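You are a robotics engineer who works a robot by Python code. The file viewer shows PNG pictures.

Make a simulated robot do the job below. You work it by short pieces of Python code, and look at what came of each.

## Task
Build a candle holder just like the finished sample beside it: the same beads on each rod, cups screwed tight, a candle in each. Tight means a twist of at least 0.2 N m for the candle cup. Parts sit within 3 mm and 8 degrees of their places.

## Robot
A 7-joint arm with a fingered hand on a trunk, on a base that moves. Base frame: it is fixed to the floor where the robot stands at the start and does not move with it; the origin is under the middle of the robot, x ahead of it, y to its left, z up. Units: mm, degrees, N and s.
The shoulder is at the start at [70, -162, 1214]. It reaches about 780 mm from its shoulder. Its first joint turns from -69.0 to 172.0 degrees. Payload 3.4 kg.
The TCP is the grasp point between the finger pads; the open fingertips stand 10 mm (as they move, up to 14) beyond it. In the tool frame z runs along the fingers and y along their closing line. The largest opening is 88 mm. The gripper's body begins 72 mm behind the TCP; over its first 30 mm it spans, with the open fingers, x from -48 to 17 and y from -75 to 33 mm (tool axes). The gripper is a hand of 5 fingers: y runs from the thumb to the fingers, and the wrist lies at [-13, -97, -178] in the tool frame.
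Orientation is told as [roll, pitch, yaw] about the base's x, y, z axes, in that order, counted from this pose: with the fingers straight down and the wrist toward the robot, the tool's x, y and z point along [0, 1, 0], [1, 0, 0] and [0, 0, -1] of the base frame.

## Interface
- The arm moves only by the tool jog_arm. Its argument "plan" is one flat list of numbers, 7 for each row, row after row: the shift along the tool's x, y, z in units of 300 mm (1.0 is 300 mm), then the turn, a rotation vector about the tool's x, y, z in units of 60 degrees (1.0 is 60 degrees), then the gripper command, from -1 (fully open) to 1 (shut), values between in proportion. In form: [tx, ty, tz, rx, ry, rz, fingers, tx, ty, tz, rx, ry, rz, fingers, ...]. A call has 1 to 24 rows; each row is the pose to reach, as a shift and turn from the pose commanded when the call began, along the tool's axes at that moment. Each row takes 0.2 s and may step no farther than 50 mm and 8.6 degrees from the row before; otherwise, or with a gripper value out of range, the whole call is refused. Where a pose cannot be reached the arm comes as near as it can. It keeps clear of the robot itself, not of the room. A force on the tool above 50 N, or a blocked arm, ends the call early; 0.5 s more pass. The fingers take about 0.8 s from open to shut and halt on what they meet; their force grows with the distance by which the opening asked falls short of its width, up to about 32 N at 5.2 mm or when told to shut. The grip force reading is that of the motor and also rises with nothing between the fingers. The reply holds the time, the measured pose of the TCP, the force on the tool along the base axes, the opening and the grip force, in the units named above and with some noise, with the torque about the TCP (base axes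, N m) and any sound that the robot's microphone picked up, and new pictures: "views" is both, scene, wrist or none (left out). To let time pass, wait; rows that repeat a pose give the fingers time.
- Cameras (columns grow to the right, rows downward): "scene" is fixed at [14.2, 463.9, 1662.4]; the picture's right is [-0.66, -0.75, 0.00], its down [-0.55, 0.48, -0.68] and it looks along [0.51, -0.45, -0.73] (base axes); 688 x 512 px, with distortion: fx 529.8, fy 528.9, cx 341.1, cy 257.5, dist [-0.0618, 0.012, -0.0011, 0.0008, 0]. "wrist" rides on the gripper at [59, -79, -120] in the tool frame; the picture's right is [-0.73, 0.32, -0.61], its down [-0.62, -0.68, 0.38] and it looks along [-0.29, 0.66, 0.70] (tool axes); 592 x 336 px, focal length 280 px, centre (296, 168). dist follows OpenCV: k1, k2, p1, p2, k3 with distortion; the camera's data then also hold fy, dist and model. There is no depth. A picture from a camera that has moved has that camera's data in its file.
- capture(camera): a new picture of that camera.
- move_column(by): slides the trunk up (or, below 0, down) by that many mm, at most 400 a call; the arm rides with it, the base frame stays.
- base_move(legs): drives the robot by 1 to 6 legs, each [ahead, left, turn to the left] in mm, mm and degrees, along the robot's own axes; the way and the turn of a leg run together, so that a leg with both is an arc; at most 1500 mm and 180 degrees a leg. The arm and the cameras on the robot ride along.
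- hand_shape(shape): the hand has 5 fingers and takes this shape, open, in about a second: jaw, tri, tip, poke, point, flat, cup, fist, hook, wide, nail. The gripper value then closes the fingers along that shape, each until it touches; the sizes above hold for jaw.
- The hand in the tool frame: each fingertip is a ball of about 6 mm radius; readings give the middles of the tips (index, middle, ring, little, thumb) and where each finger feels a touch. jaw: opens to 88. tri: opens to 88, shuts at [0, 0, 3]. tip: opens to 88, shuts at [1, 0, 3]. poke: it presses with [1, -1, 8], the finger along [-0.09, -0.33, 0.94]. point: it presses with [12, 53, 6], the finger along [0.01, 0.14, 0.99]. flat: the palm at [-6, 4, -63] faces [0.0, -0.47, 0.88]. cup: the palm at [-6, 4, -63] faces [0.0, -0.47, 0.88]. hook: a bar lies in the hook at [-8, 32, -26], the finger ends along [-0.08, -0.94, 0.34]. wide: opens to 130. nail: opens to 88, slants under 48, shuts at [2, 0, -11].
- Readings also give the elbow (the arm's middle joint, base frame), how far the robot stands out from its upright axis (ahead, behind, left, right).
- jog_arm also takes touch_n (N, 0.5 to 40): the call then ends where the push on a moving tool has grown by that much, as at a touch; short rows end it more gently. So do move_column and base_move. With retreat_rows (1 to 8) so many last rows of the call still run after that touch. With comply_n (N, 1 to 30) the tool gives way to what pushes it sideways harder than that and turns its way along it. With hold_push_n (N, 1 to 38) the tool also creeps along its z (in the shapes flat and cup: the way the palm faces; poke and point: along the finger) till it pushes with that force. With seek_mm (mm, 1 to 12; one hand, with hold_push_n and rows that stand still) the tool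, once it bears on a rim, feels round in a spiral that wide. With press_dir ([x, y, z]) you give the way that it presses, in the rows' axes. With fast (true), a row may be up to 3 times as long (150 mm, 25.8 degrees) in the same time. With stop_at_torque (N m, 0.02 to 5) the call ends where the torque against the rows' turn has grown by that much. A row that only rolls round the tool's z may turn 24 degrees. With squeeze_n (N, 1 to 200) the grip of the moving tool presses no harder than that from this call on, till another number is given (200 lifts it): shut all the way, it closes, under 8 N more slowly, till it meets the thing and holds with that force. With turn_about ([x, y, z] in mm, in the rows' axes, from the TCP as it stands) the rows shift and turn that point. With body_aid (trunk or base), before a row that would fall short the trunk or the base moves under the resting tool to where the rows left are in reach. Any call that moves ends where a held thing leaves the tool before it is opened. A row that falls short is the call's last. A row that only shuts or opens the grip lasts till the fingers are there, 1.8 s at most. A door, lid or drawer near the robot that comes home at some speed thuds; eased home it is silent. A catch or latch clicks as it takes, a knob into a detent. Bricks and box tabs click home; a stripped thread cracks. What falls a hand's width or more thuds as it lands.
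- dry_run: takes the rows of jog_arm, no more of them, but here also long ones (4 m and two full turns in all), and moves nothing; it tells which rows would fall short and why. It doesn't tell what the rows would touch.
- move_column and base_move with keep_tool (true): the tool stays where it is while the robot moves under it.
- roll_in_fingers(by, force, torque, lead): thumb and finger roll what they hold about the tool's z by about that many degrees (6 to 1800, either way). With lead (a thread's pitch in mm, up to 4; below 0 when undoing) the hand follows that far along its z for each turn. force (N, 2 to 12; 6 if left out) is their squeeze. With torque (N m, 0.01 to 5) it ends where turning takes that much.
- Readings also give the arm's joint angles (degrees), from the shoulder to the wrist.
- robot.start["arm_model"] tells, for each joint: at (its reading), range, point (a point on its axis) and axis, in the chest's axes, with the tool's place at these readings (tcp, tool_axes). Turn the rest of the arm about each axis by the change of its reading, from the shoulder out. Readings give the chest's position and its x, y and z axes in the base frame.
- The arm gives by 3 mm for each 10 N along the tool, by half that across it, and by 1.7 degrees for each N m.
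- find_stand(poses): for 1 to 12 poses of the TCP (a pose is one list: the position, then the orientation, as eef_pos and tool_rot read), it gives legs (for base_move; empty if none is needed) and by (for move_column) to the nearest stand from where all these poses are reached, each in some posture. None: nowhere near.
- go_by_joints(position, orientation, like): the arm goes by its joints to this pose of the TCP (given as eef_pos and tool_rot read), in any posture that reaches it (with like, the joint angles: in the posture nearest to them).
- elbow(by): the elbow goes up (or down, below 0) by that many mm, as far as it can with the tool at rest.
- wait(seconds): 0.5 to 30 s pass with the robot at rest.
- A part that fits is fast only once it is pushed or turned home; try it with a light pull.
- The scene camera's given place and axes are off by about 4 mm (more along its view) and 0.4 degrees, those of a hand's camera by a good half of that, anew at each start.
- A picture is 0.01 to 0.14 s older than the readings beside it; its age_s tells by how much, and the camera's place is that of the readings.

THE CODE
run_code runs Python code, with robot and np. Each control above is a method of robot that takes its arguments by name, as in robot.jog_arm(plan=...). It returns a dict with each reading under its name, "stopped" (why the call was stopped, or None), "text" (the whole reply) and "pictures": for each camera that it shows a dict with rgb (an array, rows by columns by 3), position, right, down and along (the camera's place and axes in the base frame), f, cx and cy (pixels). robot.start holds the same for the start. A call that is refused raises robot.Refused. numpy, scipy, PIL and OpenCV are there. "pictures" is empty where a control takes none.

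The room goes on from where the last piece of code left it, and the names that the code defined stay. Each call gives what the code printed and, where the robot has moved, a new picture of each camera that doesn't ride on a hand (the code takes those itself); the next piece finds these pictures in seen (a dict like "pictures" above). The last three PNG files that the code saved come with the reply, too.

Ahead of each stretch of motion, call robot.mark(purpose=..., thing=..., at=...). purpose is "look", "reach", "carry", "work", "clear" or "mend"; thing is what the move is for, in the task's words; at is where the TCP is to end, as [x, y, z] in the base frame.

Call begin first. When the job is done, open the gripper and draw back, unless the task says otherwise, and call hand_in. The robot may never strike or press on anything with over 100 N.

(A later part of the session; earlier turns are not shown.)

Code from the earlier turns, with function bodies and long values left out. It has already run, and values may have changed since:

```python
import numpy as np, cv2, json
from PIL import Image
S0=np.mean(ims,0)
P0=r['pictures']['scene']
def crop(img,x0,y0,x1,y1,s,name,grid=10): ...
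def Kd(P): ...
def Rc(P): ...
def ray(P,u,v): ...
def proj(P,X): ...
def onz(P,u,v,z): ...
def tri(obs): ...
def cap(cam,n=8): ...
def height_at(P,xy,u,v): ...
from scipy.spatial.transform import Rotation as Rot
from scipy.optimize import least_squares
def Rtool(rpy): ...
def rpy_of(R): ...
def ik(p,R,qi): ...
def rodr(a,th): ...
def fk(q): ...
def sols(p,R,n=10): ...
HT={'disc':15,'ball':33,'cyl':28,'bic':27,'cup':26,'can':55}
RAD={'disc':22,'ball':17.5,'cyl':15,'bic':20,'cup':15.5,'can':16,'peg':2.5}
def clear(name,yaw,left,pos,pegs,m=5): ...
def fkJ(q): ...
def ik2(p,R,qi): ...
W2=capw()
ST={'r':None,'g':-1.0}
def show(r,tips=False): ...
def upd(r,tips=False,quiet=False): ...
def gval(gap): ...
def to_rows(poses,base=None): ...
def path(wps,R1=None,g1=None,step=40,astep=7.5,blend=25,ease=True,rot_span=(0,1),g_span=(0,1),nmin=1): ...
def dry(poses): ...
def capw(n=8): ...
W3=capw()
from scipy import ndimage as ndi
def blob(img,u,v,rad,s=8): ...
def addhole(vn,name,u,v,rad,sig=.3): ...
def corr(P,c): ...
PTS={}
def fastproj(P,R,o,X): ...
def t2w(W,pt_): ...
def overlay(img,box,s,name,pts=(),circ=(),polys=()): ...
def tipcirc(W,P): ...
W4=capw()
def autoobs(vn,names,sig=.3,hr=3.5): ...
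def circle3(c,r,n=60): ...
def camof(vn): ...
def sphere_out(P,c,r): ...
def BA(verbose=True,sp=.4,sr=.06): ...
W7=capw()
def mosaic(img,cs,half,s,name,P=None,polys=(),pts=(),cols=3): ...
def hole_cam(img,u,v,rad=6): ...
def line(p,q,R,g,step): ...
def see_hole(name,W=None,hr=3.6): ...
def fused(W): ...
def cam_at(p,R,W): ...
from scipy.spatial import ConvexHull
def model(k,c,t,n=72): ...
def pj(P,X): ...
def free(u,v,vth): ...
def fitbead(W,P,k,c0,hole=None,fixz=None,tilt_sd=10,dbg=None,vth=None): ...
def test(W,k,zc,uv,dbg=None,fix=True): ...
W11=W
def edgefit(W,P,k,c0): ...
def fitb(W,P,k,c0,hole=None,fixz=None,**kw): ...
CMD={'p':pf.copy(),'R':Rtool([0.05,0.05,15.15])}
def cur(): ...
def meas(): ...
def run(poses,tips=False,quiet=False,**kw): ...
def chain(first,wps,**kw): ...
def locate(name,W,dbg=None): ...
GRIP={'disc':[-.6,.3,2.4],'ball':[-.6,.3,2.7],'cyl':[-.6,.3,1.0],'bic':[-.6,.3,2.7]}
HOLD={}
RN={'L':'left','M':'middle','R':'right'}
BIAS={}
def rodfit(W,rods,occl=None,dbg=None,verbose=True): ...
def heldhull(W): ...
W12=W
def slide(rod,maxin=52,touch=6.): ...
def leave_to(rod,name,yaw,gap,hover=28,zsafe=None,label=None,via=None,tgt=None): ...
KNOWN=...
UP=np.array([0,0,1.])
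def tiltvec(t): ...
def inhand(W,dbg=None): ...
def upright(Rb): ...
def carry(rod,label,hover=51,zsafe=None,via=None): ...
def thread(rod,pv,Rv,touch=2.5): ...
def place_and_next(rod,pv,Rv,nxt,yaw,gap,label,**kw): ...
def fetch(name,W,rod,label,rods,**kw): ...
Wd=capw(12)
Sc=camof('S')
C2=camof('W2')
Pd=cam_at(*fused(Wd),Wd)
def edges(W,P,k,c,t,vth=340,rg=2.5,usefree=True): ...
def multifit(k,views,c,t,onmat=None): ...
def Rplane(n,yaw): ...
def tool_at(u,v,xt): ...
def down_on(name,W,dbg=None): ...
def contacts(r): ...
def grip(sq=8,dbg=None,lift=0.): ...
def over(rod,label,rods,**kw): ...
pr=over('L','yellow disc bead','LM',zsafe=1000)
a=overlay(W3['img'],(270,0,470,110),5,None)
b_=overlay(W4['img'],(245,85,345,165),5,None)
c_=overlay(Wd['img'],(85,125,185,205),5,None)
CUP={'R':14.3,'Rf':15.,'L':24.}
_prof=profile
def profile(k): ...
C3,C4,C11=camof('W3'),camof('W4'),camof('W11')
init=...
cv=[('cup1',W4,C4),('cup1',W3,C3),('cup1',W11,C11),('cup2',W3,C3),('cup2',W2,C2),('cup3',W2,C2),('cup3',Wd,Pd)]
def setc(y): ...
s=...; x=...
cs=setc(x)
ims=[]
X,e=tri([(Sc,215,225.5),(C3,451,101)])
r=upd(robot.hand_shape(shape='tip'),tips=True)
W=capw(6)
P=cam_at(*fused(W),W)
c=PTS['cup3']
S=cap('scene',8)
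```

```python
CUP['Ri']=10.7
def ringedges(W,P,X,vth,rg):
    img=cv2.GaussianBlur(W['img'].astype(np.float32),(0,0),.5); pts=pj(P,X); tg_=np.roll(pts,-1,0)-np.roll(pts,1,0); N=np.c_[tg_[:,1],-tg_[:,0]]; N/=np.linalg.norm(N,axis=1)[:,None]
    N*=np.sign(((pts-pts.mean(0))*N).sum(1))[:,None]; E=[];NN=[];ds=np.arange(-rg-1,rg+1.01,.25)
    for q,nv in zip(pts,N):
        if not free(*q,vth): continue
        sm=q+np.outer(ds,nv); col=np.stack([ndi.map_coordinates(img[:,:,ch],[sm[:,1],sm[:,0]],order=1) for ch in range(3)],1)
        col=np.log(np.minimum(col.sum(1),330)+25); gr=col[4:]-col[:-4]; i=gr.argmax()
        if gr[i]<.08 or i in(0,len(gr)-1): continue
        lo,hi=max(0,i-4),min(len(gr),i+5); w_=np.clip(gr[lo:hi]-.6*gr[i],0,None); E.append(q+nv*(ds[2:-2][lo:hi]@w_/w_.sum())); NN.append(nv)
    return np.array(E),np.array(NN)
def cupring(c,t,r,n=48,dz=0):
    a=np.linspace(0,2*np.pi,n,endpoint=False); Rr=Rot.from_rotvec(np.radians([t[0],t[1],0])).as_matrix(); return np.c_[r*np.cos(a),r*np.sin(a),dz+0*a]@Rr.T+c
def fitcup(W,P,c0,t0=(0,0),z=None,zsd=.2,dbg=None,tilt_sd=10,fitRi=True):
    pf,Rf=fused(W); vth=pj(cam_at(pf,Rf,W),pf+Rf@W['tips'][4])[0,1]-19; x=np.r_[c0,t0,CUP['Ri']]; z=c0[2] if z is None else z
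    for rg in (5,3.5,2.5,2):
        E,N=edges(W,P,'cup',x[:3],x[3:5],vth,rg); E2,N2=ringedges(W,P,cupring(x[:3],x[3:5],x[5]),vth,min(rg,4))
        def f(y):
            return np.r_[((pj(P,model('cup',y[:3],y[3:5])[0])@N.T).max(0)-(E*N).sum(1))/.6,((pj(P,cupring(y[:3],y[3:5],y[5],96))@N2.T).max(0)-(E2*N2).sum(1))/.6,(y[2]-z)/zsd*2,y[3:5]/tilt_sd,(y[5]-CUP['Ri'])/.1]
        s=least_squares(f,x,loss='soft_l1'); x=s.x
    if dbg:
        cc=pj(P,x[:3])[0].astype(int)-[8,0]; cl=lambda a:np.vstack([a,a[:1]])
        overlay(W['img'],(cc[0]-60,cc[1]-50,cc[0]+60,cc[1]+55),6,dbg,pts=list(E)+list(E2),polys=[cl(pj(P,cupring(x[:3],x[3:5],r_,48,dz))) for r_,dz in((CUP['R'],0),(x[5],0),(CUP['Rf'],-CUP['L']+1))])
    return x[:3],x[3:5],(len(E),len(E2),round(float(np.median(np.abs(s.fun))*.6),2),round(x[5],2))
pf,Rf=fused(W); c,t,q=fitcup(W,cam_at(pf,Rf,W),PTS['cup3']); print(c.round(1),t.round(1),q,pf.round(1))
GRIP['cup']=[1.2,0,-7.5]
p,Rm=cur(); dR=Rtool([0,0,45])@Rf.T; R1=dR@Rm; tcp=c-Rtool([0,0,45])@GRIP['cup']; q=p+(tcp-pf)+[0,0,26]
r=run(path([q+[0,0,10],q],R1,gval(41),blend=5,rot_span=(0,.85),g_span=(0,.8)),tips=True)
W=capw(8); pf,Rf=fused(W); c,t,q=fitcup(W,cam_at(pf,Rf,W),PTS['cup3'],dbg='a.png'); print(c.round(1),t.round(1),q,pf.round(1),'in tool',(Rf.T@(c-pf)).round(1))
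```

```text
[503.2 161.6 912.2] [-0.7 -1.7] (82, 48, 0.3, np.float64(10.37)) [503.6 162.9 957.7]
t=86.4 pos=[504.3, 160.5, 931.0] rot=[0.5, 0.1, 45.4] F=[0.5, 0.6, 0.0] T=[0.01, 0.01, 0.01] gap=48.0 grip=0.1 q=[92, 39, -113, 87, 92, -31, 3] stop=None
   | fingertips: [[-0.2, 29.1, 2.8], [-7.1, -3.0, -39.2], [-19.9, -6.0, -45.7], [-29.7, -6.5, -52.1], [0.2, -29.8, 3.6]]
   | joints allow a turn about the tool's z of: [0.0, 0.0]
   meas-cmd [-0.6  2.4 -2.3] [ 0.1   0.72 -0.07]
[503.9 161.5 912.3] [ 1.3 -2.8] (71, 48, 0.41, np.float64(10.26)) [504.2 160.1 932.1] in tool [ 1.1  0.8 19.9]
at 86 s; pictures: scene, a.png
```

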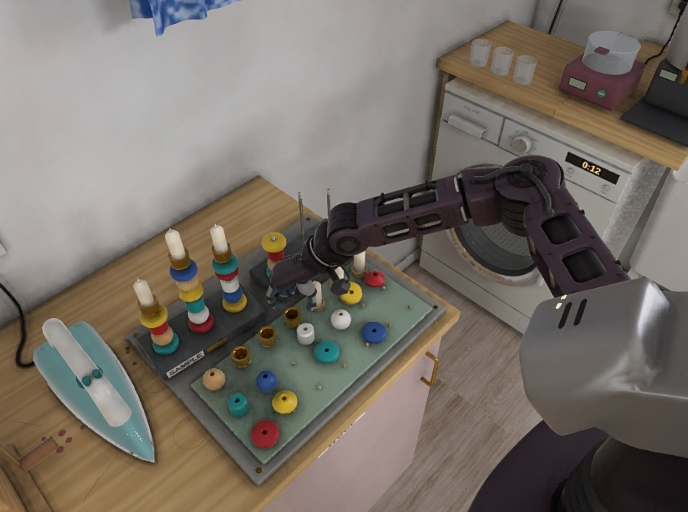

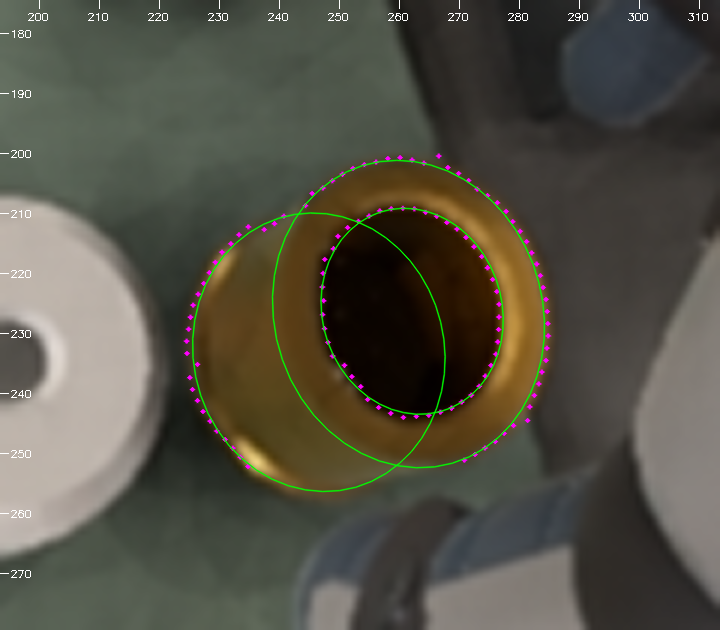

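```python
CUP.update(R=15.55,Rf=15.4,Ri=10.2)
GRIP['cup']=[0.4,0,-7.5]
def cup_down(name,W):
    pf,Rf=fused(W); c,t,q=fitcup(W,cam_at(pf,Rf,W),PTS[name]); p,Rm=cur(); delta=(c-Rf@GRIP['cup'])-pf; print('cup',c.round(1),t.round(1),q,'delta',delta.round(1))
    r=run([(p+np.r_[delta[:2]*a,delta[2]*b_],Rm,ST['g']) for a,b_ in [(.8,.2),(1,.5),(1,.8),(1,1)]],touch_n=4.,tips=True)
    W=capw(8); pf,Rf=fused(W); c,t,q=fitcup(W,cam_at(pf,Rf,W),PTS[name]); ct=Rf.T@(c-pf); print('pre',c.round(1),t.round(1),q,'in tool',ct.round(2))
    HOLD.clear(); HOLD.update(name=name,pre=ct,bias=Rf.T@(tiltvec(t)-UP),Wpre=W); return r
def cup_inhand(W,dbg=None):
    pf,Rf=fused(W); P=cam_at(pf,Rf,W); ct=HOLD.get('ct',HOLD['pre']); c0=pf+Rf@ct; a0=Rf@HOLD.get('axraw',np.array([0,0,-1.]))
    c,t,q=fitcup(W,P,c0,np.degrees(np.cross(UP,a0))[:2],z=(pf+Rf@np.r_[ct[:2],HOLD['pre'][2]])[2],dbg=dbg)
    ct=Rf.T@(c-pf); raw=Rf.T@tiltvec(t); axc=raw-HOLD['bias']; axc/=np.linalg.norm(axc)
    print('cup in hand',ct.round(2),'lean xy deg',np.degrees(axc[:2]).round(1),'raw',np.degrees(raw[:2]).round(1),'was',HOLD['pre'].round(2),q)
    HOLD.update(ct=ct,ax=axc,axraw=raw)
def cup_grip(sq=10):
    p,Rm=cur(); e=np.clip((HOLD['pre']-GRIP['cup'])*.7,-1.5,1.5); tp=p+Rm@np.r_[e[:2],0]
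    r=run([(tp,Rm,gval(33)),(tp,Rm,1.0),(tp,Rm,1.0)],squeeze_n=sq,tips=True); cup_inhand(capw(8),'a.png'); return r
r=cup_down('cup3',W)
if r['stopped'] is None: r=cup_grip()
```

```text
cup [503.9 161.4 912.2] [ 1.6 -4. ] (71, 48, 0.27, np.float64(10.17)) delta [ -0.1   1.1 -27.4]
t=87.9 pos=[503.5, 160.7, 905.3] rot=[0.5, 0.2, 45.3] F=[0.7, -0.5, 0.8] T=[0.01, -0.01, 0.02] gap=40.3 grip=0.1 q=[89, 38, -113, 85, 90, -29, 3] stop=None
   | fingertips: [[0.4, 25.8, 3.5], [-7.1, -3.0, -39.2], [-20.8, -5.4, -46.5], [-29.7, -6.5, -52.1], [-0.7, -27.9, 2.4]]
   | joints allow a turn about the tool's z of: [0.0, 0.0]
   meas-cmd [-1.2  1.5 -0.5] [ 0.02  0.79 -0.17]
pre [503.5 160.7 912.2] [-5.1  6.1] (35, 39, 0.69, np.float64(10.98)) in tool [ 0.63 -0.23 -6.73]
t=90.0 pos=[504.9, 160.3, 903.8] rot=[0.5, 0.2, 45.3] F=[1.2, 0.3, -0.1] T=[-0.05, 0.02, 0.0] gap=25.5 grip=10.2 q=[88, 38, -113, 85, 90, -29, 3] stop=None
   | mean force: [0.48, 0.16, 0.09]
   | fingertips: [[0.9, 18.2, 2.9], [-6.6, -2.7, -46.9], [-19.9, -6.3, -50.8], [-30.3, -6.9, -56.8], [-0.7, -18.1, 2.5]]
   | touch: [[1.0, 15.2, 2.8], -, -, -, [-1.2, -12.6, 1.9]]
   | joints allow a turn about the tool's z of: [0.0, 0.0]
   meas-cmd [ 0.4  1.1 -2. ] [ 0.02  0.79 -0.17]
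cup in hand [-1.43 -1.78 -6.71] lean xy deg [-7.6  3.3] raw [-8.3 11.2] was [ 0.63 -0.23 -6.73] (30, 27, 0.69, np.float64(13.87))
at 90 s; pictures: scene, a.png
```

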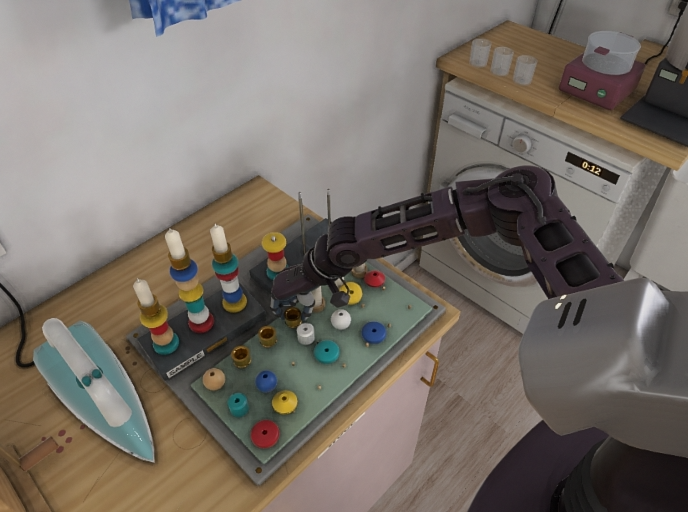

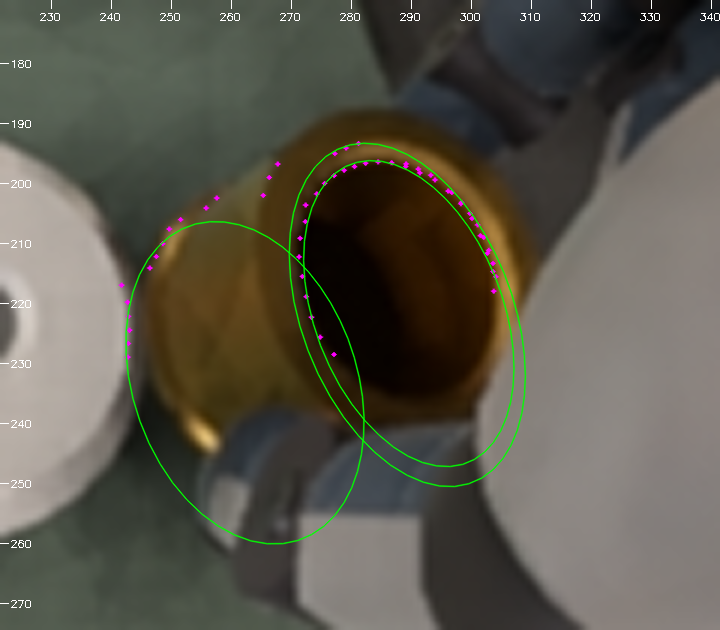

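```python
def fitcup(W,P,c0,t0=(0,0),z=None,zsd=.2,dbg=None,tilt_sd=4):
    pf,Rf=fused(W); vth=pj(cam_at(pf,Rf,W),pf+Rf@W['tips'][4])[0,1]-15; x=np.r_[c0,t0]; z=c0[2] if z is None else z; Ri=CUP['Ri']; t0=np.array(t0,float)
    for rg in (4,3,2):
        E2,N2=ringedges(W,P,cupring(x[:3],x[3:5],Ri),vth,rg)
        x[:2]=least_squares(lambda y:((pj(P,cupring(np.r_[y,z],x[3:5],Ri,96))@N2.T).max(0)-(E2*N2).sum(1))/.5,x[:2],loss='cauchy').x; x[2]=z
    for rg in (2.5,2,1.5):
        E,N=edges(W,P,'cup',x[:3],x[3:5],vth,rg); E2,N2=ringedges(W,P,cupring(x[:3],x[3:5],Ri),vth,2)
        def f(y):
            return np.r_[((pj(P,model('cup',y[:3],y[3:5])[0])@N.T).max(0)-(E*N).sum(1))/.6,((pj(P,cupring(y[:3],y[3:5],Ri,96))@N2.T).max(0)-(E2*N2).sum(1))/.6]
        def g(y):
            e=f(y); return np.r_[np.sign(e)*np.sqrt(np.log1p(e*e)),(y[2]-z)/zsd,(y[3:5]-t0)/tilt_sd]
        s=least_squares(g,x); x=s.x
    if dbg:
        cc=pj(P,x[:3])[0].astype(int)-[8,0]; cl=lambda a:np.vstack([a,a[:1]]); im=255*(np.clip(W['img'],0,255)/255)**.7
        overlay(im,(cc[0]-60,cc[1]-45,cc[0]+45,cc[1]+50),6,dbg,pts=list(E)+list(E2),polys=[cl(pj(P,cupring(x[:3],x[3:5],r_,48,dz))) for r_,dz in((CUP['R'],0),(Ri,0),(CUP['Rf'],-CUP['L']+1))])
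    return x[:3],x[3:5],(len(E),len(E2),round(float(np.median(np.abs(f(x)))*.6),2))
Wp=HOLD['Wpre']; pf,Rf=fused(Wp); c,t,q=fitcup(Wp,cam_at(pf,Rf,Wp),PTS['cup3'],dbg='b.png'); ct=Rf.T@(c-pf); print(c.round(1),t.round(1),q,ct.round(2))
HOLD.update(pre=ct,bias=Rf.T@(tiltvec(t)-UP)); HOLD.pop('ct'); HOLD.pop('axraw')
Wg=capw(12); cup_inhand(Wg,'a.png')
```

```text
[503.8 161.1 912.1] [ 0.9 -4. ] (61, 41, 0.39) [ 0.64  0.21 -6.58]
cup in hand [ 0.94  0.02 -6.59] lean xy deg [ 0.7 -0. ] raw [ 2.9 -3.5] was [ 0.64  0.21 -6.58] (36, 41, 0.27)
at 90 s; pictures: b.png, a.png
```

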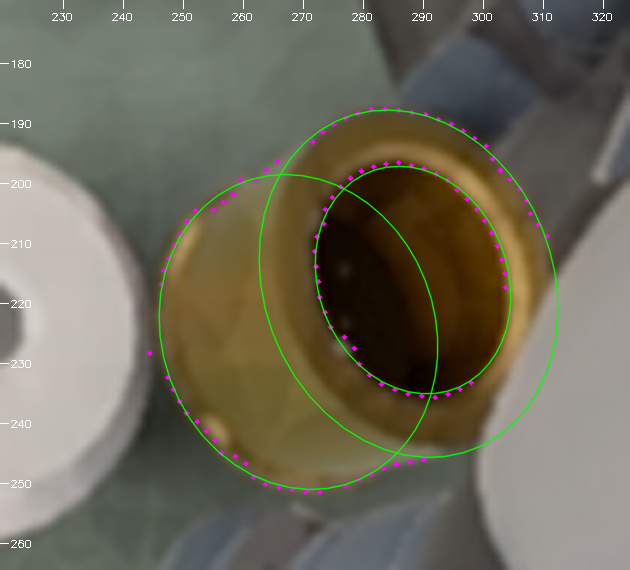

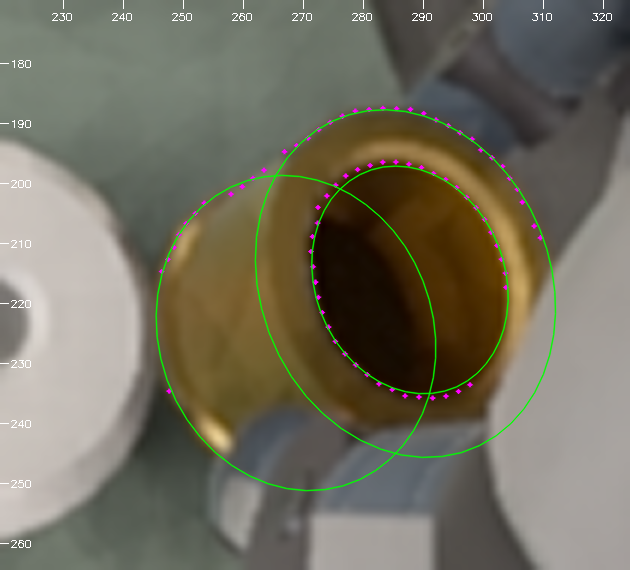

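```python
def cuphull(W):
    pf,Rf=fused(W); P=cam_at(pf,Rf,W); X,a=model('cup',pf+Rf@HOLD['ct'],(0,0)); uv=pj(P,X); return uv[ConvexHull(uv).vertices].astype(np.float32)
def cup_over(rod,rods,**kw):
    r=carry(rod,'candle cup',hover=68,**kw)
    if r['stopped'] is not None: return None
    W=capw(12); cup_inhand(W,'b.png'); HOLD['Wh']=W
    pv,Rv=rodfit(W,rods,cuphull(W)); P=cam_at(pv,Rv,W)
    overlay(W['img'],(190,165,400,336),4,'a.png',polys=[pj(P,circle3(PTS[f'rod{rd}t'],3)) for rd in rods])
    return pv,Rv
BIAS['L']=np.array([1.0,0.])
pr=cup_over('L','LM',zsafe=1010)
```

```text
t=92.5 pos=[608.4, 116.1, 1053.2] rot=[0.8, 0.5, 15.0] F=[0.4, 0.2, -1.1] T=[0.01, -0.01, -0.02] gap=25.6 grip=10.3 q=[102, 29, -109, 63, 94, -48, 21] stop=None
   | touch: [[1.3, 15.4, 3.1], -, -, -, [-0.2, -13.4, 2.2]]
   | joints allow a turn about the tool's z of: [80.0, -40.0]
   meas-cmd [-0.  -0.  -2.1] [-0.03  0.48 -0.  ]
cup in hand [ 1.07  0.21 -6.6 ] lean xy deg [3.  1.8] raw [ 5.3 -1.7] was [ 0.64  0.21 -6.58] (42, 39, 0.35)
rodfit shift [ 0.65 -0.31 -0.4  -0.   -0.   -0.02] sd [0.54 0.57 0.67] {'Lt': (1, 0.77, 0.0), 'M': (12, 0.42, 5.8), 'Mt': (1, -0.38, 0.0)}
at 92 s; pictures: scene, b.png, a.png
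```

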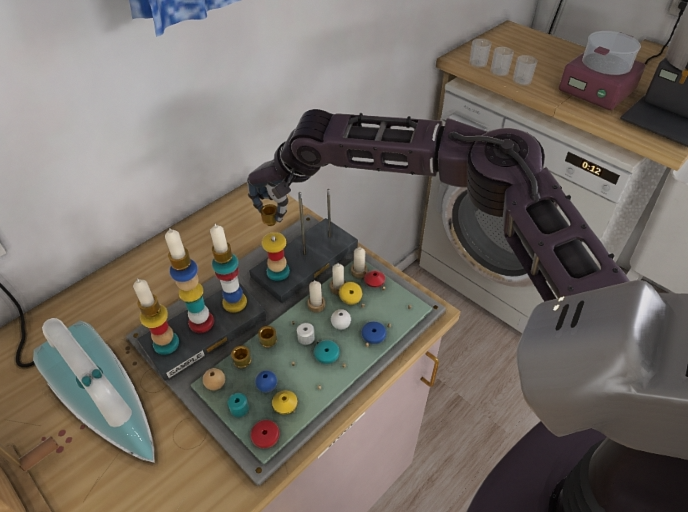

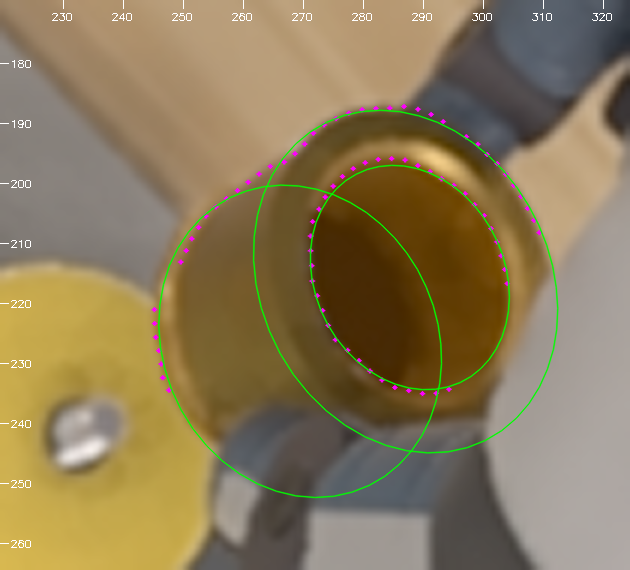

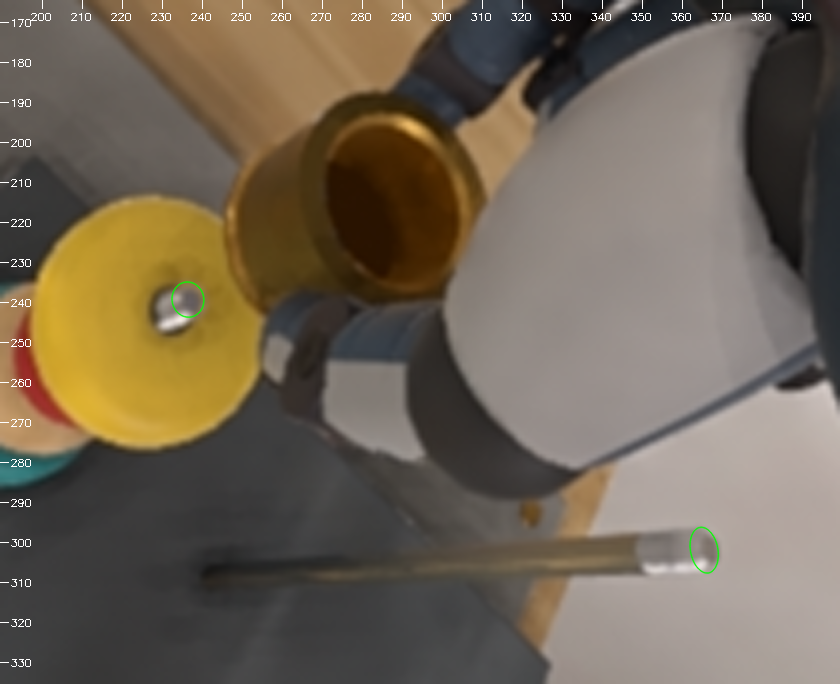

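```python
HOLD['ct']=np.array([1.0,.1,-6.6]); HOLD['ax']=np.array([.012,0,-1.]); HOLD['axraw']=HOLD['ax']+HOLD['bias']
def cup_set(rod,pv,Rv,touch=2.):
    p,Rm=cur(); tip=PTS[f'rod{rod}t']; dR=upright(Rv)@Rv.T
    if np.degrees(Rot.from_matrix(dR).magnitude())<1.2: dR=np.eye(3)
    R1=dR@Rm; mouth=pv+dR@Rv@(HOLD['ct']-HOLD['ax']*30); d=tip-mouth; print('mouth to tip',d.round(2),'turn',np.degrees(Rot.from_matrix(dR).as_rotvec()).round(1))
    c=p+d; HOLD['contact']=c.copy(); HOLD['zc']=(pv+d)[2]
    robot.mark(purpose='work',thing=f'screw the candle cup on the {RN[rod]} rod',at=[float(c[0]),float(c[1]),float(c[2]-5)])
    ps=[(p+np.r_[d[:2]*.6,d[2]*.15],R1,1.),(p+np.r_[d[:2],d[2]*.35],R1,1.)]+[(c+[0,0,z],R1,1.) for z in (max(9,-d[2]*.42),6,3.5,2,1,0,-1,-2,-3,-4,-5,-6,-7)]
    r=run(ps,touch_n=touch,tips=True); return r
r=cup_set('L',*pr)
W=capw(12); pf,Rf=fused(W); print('depth',(HOLD['zc']-pf[2]).round(1),pf.round(1)); cup_inhand(W,'b.png')
S=cap('scene',12); overlay(S['img'],(245,195,305,275),10,'a.png');
```

```text
mouth to tip [  0.81  -0.34 -33.36] turn [0. 0. 0.]
t=96.5 pos=[610.7, 116.9, 1012.7] rot=[0.8, 0.4, 14.9] F=[-1.2, -1.8, 0.5] T=[0.0, -0.03, 0.02] gap=25.2 grip=10.5 q=[98, 29, -111, 62, 92, -43, 22] stop=stopped in row 15: the force on the tool changed by as much as was asked; the commanded pose now lies on the row's line, as far along as the tool got
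   | fingertips: [[0.5, 17.9, 2.6], [-6.8, -1.6, -49.7], [-21.5, -3.7, -54.6], [-31.1, -4.9, -58.9], [-0.7, -18.1, 2.5]]
   | touch: [[-0.5, 15.4, 2.9], -, -, -, [-0.2, -13.9, 2.0]]
   | joints allow a turn about the tool's z of: [80.0, -40.0]
   | stopped in row 15: the force on the tool changed by as much as was asked; the commanded pose now lies on the row's line, as far along as the tool got
   meas-cmd [ 1.5  1.1 -2.3] [-0.01  0.39 -0.1 ]
depth 6.8 [ 610.2  116.7 1013. ]
cup in hand [-0.16  0.38 -6.55] lean xy deg [5.  1.2] raw [ 7.2 -2.3] was [ 0.64  0.21 -6.58] (41, 31, 0.41)
at 96 s; pictures: scene, b.png, a.png
```

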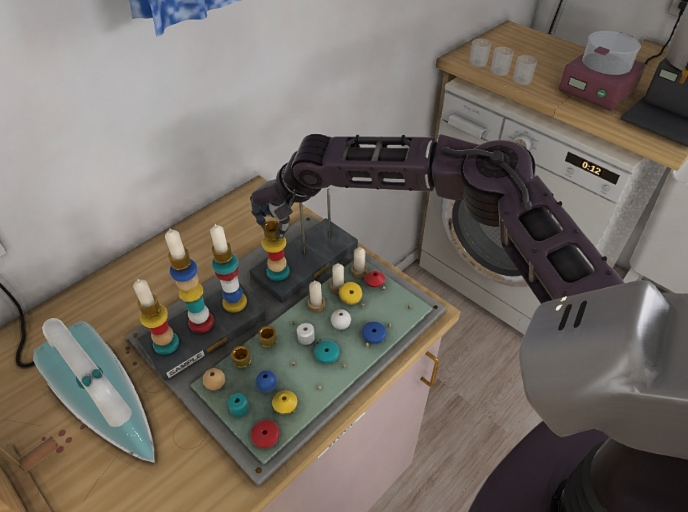

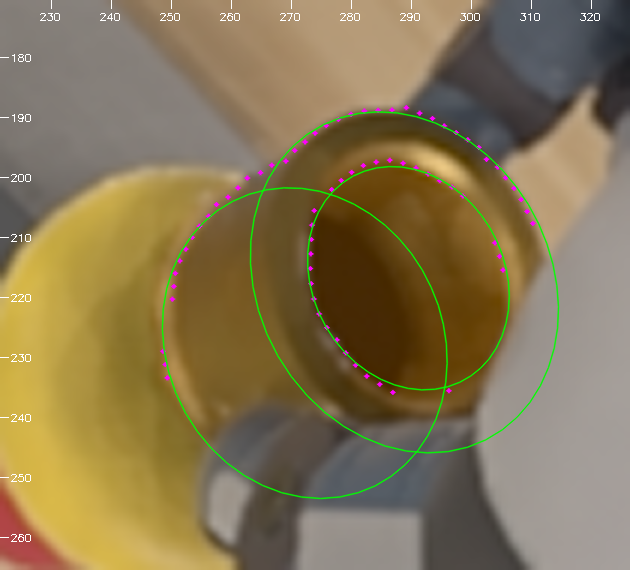

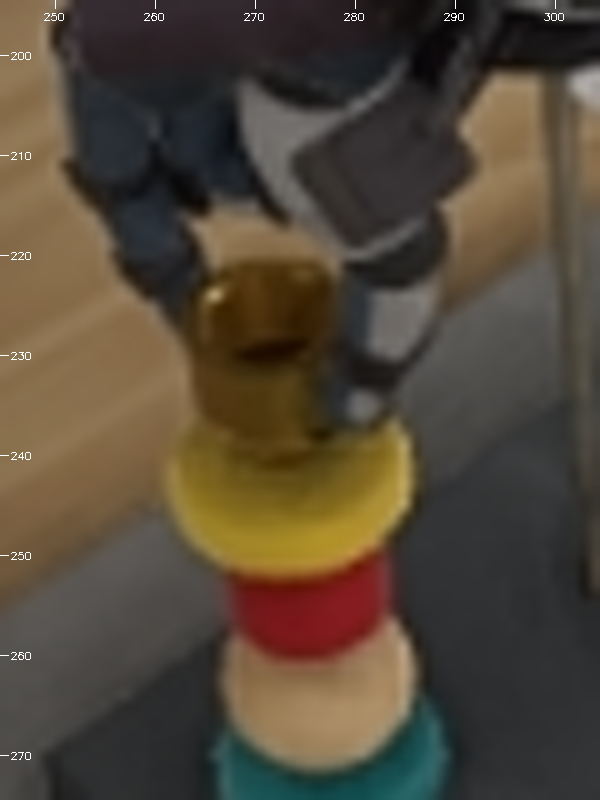

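```python
def stackpolys(P,xy,top,cuptop):
    return [pj(P,circle3([*xy,top-7],22.1)),pj(P,circle3([*xy,cuptop],15.5)),pj(P,circle3([*xy,cuptop-20.5],15.4)),pj(P,circle3([*xy,top],6))]
res={}
for nm,xy,top,views in [('sM',(603.9,291.7),1050.2,[(W3,C3,True),(P0,Sc,False)]),('sL',(604,361.5),990.2,[(W3,C3,True),(P0,Sc,False)]),('sR',(603,222),1016.2,[(W7,camof('W7'),True),(W12,cam_at(*fused(W12),W12),True),(C2 and W2,C2,True),(P0,Sc,False)])]:
    x=multifit('disc',[(w_,p_,None,340,uf) for w_,p_,uf in views],[*xy,top-7],[0,0]); res[nm]=x[:3]
ims=[]
for nm,box in (('sL',(275,0,365,90)),('sM',(340,20,430,110))):
    c=res[nm]; ims.append(overlay(W3['img'],box,6,None,polys=stackpolys(C3,c[:2],c[2]+7,c[2]+7+29)))
Image.fromarray(np.hstack(ims)).save('a.png')
c=res['sL']; a=overlay(S0,(125,290,185,350),9,None,polys=stackpolys(Sc,c[:2],c[2]+7,c[2]+7+29))
b_=overlay(S['img'],(245,210,305,270),9,None,polys=stackpolys(Sc,PTS['rodLt'][:2],990.4,990.4+29))
Image.fromarray(np.hstack([a,b_])).save('b.png')
```

```text
centre [ 602.2  291.7 1042. ] tilt [-0.9  0.6] lowest 1034.7 view shifts [ 0.1  0.4  0.  -0.1 -0.4 -0. ] sd [1.1 0.5 0.8 0.7 0.7]
centre [601.1 361.5 982.4] tilt [-0.2  2.2] lowest 974.8 view shifts [-0.   0.1 -0.1  0.  -0.1  0.1] sd [1.  0.5 0.9 1.1 0.9]
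centre [ 600.8  221.8 1007.6] tilt [ 5.  -3.1] lowest 999.0 view shifts [ 0.2  0.1 -0.2 -0.4  0.1 -0.2  0.1  0.2  0.2  0.  -0.6  0.2] sd [0.4 0.3 0.5 0.8 0.8]
at 96 s; pictures: a.png, b.png
```

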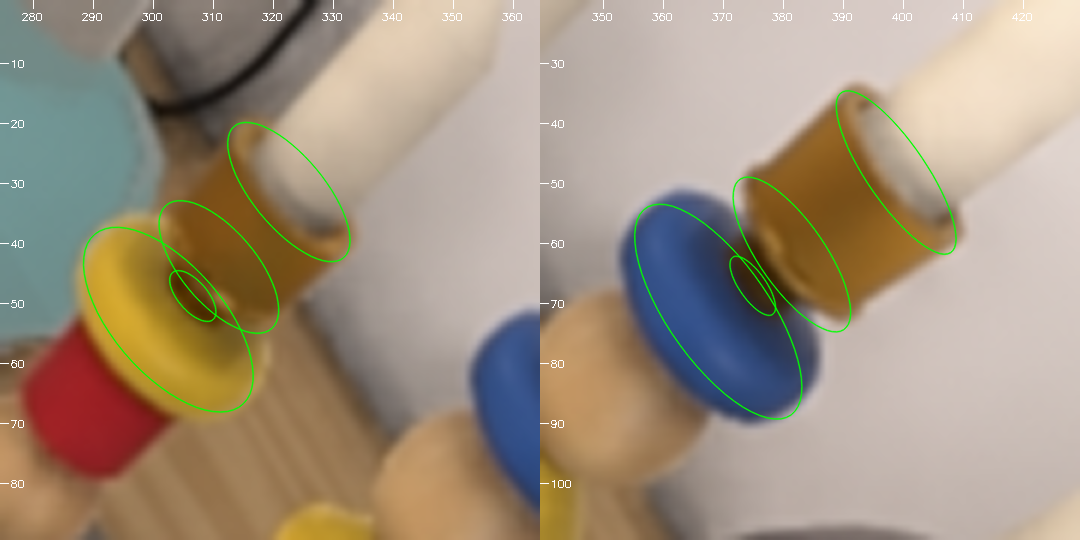

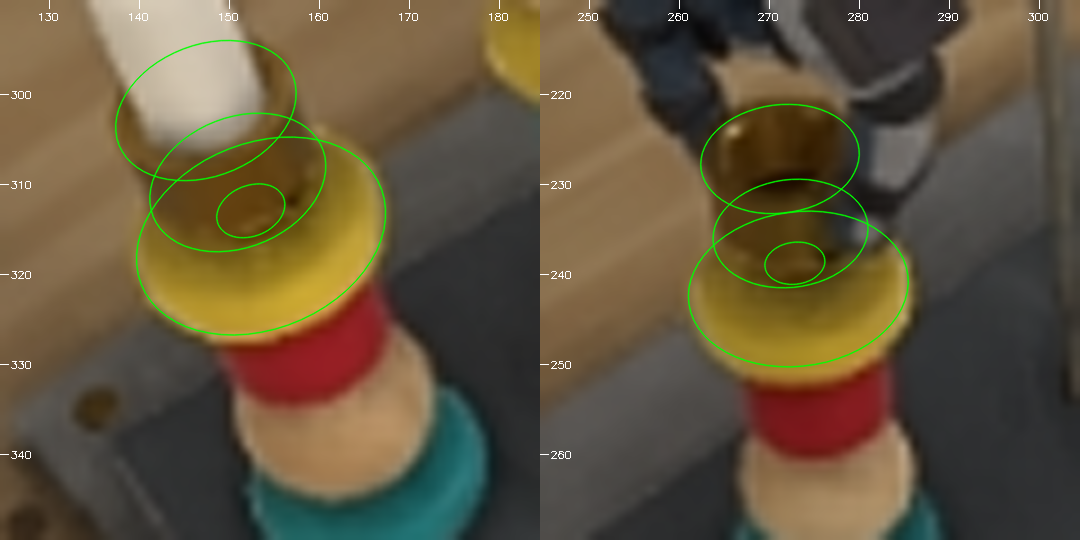

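```python
p,Rm=cur(); q=p+[-.5,-1.0,0]
pb=p.copy(); z0=fused(W)[0][2]
r=run([(q,Rm,1.)]*5,hold_push_n=3,tips=True)
W=capw(12); pf,Rf=fused(W); print('sank',(z0-pf[2]).round(1),pf.round(1)); cup_inhand(W,'b.png')
```

```text
t=97.7 pos=[610.4, 116.9, 1012.4] rot=[0.6, 0.2, 14.9] F=[1.6, -1.1, 1.3] T=[0.0, -0.02, -0.01] gap=25.3 grip=9.9 q=[98, 29, -111, 62, 92, -43, 23] stop=None
   | mean force: [-0.22, -0.97, 1.65]
   | fingertips: [[0.5, 17.9, 2.6], [-6.8, -1.6, -49.7], [-21.5, -3.7, -54.6], [-31.1, -4.9, -58.9], [-0.7, -18.1, 2.5]]
   | touch: [[0.3, 15.1, 2.4], -, -, -, [0.3, -13.0, 2.7]]
   | joints allow a turn about the tool's z of: [80.0, -40.0]
   meas-cmd [0. 0. 0.] [-0.15  0.14 -0.1 ]
sank 0.2 [ 610.1  116.6 1012.9]
cup in hand [-0.22  0.82 -6.51] lean xy deg [5.1 0.7] raw [ 7.4 -2.7] was [ 0.64  0.21 -6.58] (44, 33, 0.42)
at 98 s; pictures: scene, b.png
```

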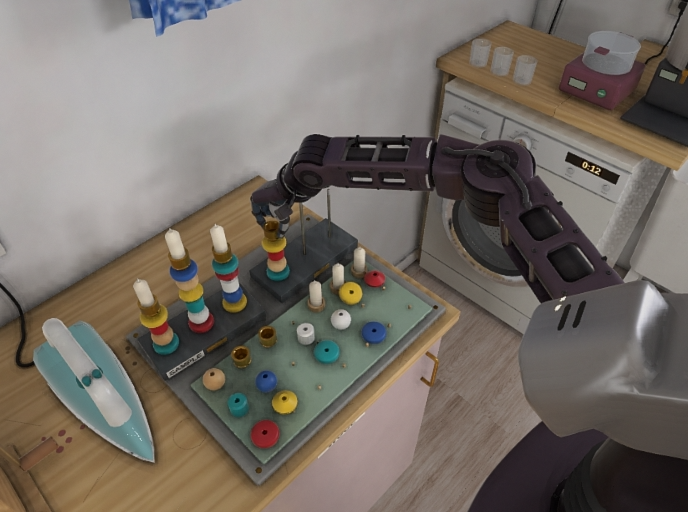

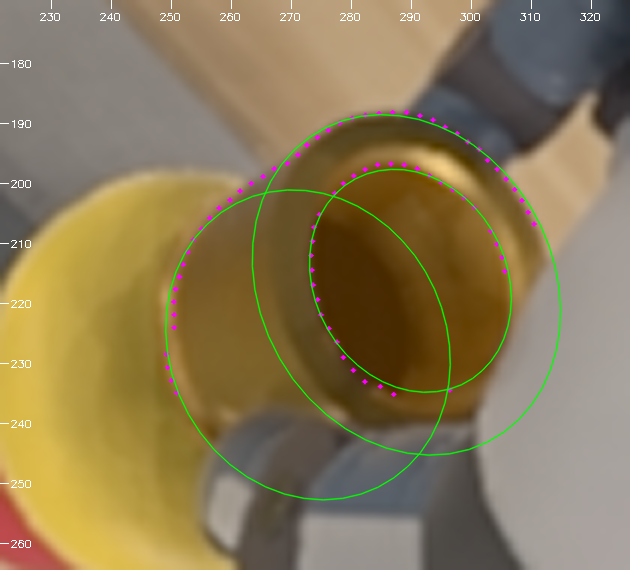

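```python
def sync():
    pm,Rm_=meas(); CMD['p']=pm; CMD['R']=Rm_
def cup_world(W,dbg=None,zs=None):
    pf,Rf=fused(W); P=cam_at(pf,Rf,W); return pf,P
Wa=W; Sa=cap('scene',12)
r=upd(robot.roll_in_fingers(by=360,force=6,torque=0.25,lead=1.0),tips=True); sync()
W=capw(12); Sb=cap('scene',12)
g=lambda im:255*(np.clip(im,0,255)/255)**.75
Image.fromarray(np.hstack([overlay(g(Wa['img']),(200,170,330,280),5,None),overlay(g(W['img']),(200,170,330,280),5,None)])).save('a.png')
Image.fromarray(np.hstack([overlay(g(Sa['img']),(250,210,300,260),10,None),overlay(g(Sb['img']),(250,210,300,260),10,None)])).save('b.png')
```

```text
t=118.2 pos=[609.4, 116.6, 1011.8] rot=[0.8, 0.4, 14.8] F=[0.1, -0.7, 0.7] T=[0.01, 0.01, 0.01] gap=27.8 grip=0.0 q=[98, 29, -111, 62, 92, -43, 23] stop=None
   | fingertips: [[6.9, 20.8, 4.6], [-7.8, -1.9, -42.5], [-21.1, -5.0, -50.1], [-30.7, -5.9, -54.7], [-6.8, -19.8, 2.5]]
   | fingers rolled: 358.0
   | strokes: 10
at 118 s; pictures: scene, a.png, b.png
```

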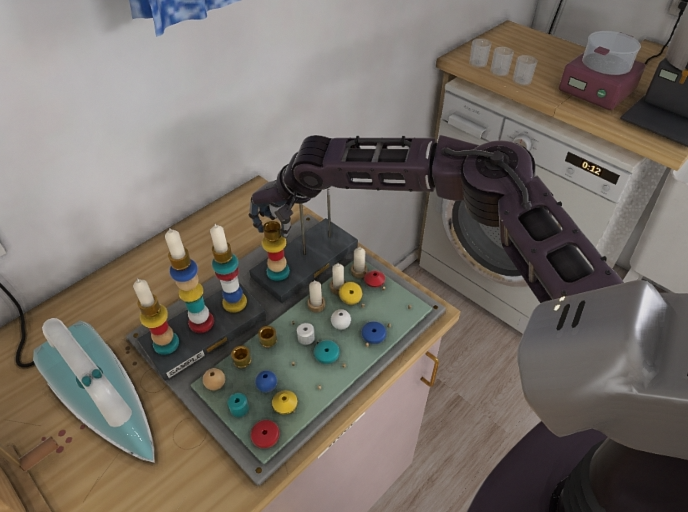

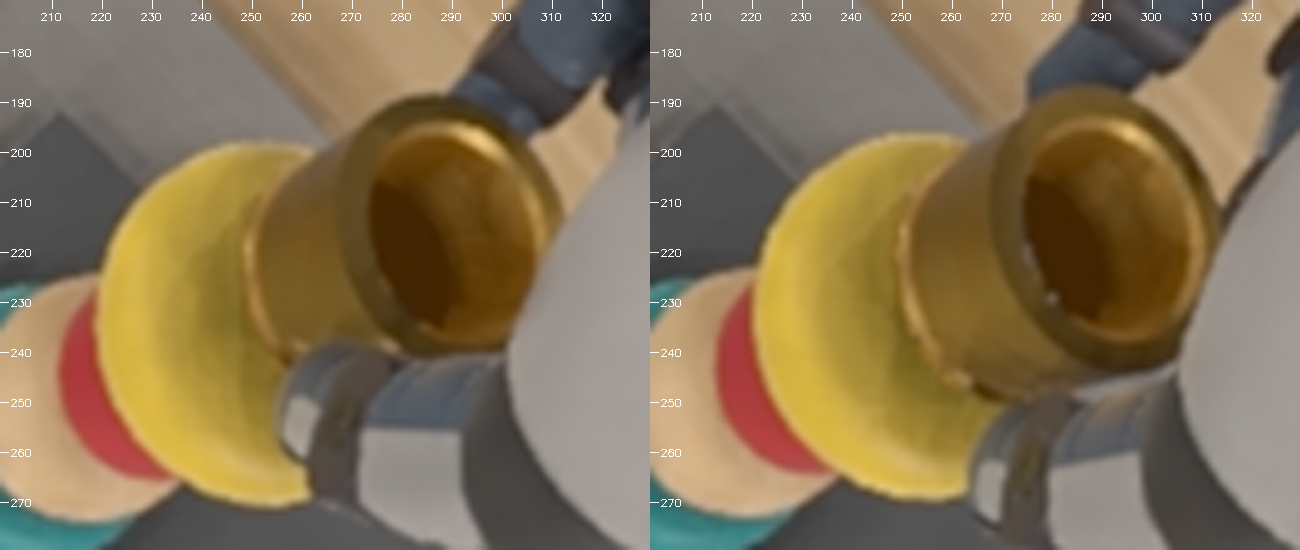

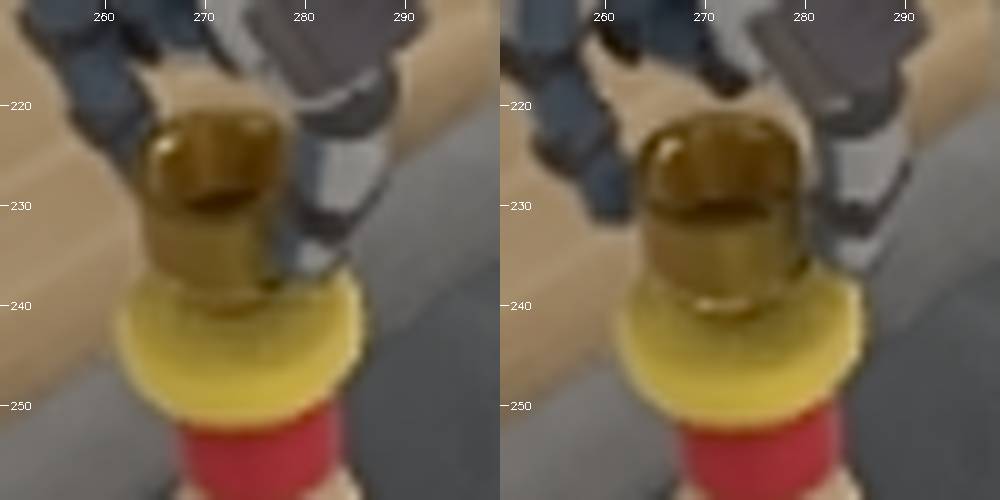

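```python
Wa=W; Sa=Sb
r=upd(robot.roll_in_fingers(by=1080,force=6,torque=0.26,lead=1.0),tips=True); sync()
W=capw(12); Sb=cap('scene',12)
def cmp2(Wa,W,Sa,Sb,sb=(250,210,300,260)):
    A=np.hstack([overlay(g(Wa['img']),(210,175,330,275),4,None),overlay(g(W['img']),(210,175,330,275),4,None)])
    B=np.hstack([overlay(g(Sa['img']),sb,9,None),overlay(g(Sb['img']),sb,9,None)]); B=np.pad(B,((0,0),(0,A.shape[1]-B.shape[1]),(0,0)))
    Image.fromarray(np.vstack([A,B])).save('a.png')
cmp2(Wa,W,Sa,Sb)
```

```text
t=181.8 pos=[602.3, 113.1, 1011.0] rot=[-0.2, -0.2, -46.4] F=[0.3, -0.2, -1.1] T=[-0.01, 0.02, 0.03] gap=54.7 grip=0.1 q=[95, 17, -105, 57, 64, -80, 92] stop=None
   | mean force: [-1.3, -0.34, -0.01]
   | fingertips: [[0.2, 33.9, 2.7], [-6.7, -3.0, -40.2], [-21.1, -5.7, -46.9], [-29.2, -6.7, -52.4], [0.4, -33.2, 1.8]]
   | fingers rolled: 752.0
   | strokes: 17
at 182 s; pictures: scene, a.png
```

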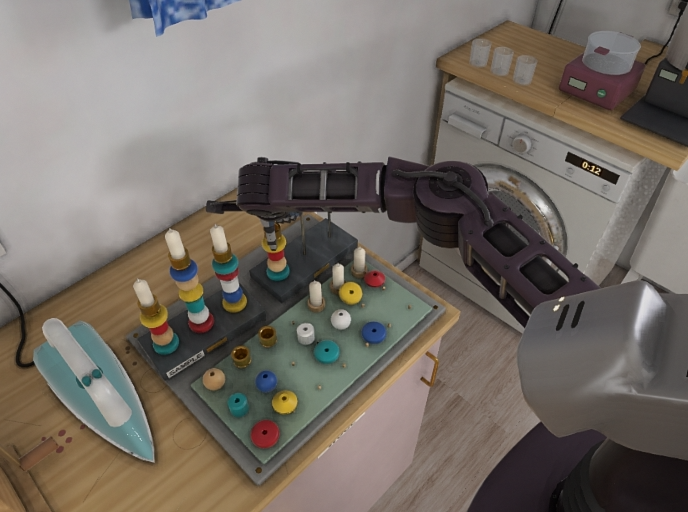

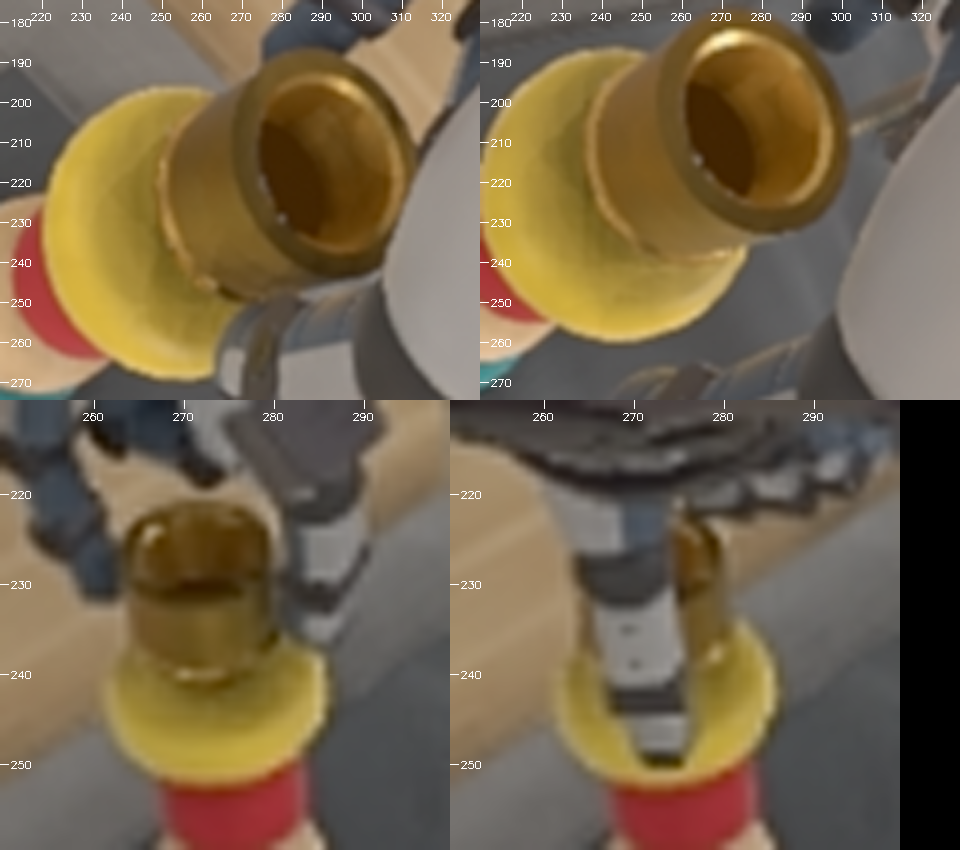

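```python
print(r['text']); print({k:v for k,v in r.items() if k not in KNOWN and k not in('text','pictures')})
a=overlay(S0,(120,170,350,380),3,None); b_=overlay(Sb['img'],(120,170,350,380),3,None); Image.fromarray(np.hstack([a,b_])).save('a.png')
overlay(W['img'],(0,0,592,336),2,'b.png');
```

```text
time: 181.8
eef_pos: [602.3, 113.1, 1011.0]
tool_rot: [-0.2, -0.2, -46.4]
wrist_force: [0.3, -0.2, -1.1]
mean force: [-1.3, -0.34, -0.01]
ft_torque: [-0.01, 0.02, 0.03]
finger_gap: 54.7
grip_force: 0.1
shape: tip
fingertips: [[0.2, 33.9, 2.7], [-6.7, -3.0, -40.2], [-21.1, -5.7, -46.9], [-29.2, -6.7, -52.4], [0.4, -33.2, 1.8]]
joint angles: [94.8, 16.8, -104.9, 57.1, 63.6, -80.3, 91.5]
elbow: [304.5, 35.8, 1222.2]
trunk travel left (down, up): [-692.0, 248.0]
robot x, y, heading: [-67.9, 259.2, -0.1]
stands out: [710.0, 261.0, 261.0, 299.0]
chest position: [-66.4, 259.3, 1206.9]
chest axes: [[1.0, 0.0002, -0.0013], [-0.0002, 1.0, 0.0012], [0.0013, -0.0012, 1.0]]
fingers rolled: 752.0
strokes: 17
{'stopped': None, 'fingers rolled': 752.0, 'strokes': 17}
at 182 s; pictures: a.png, b.png
```

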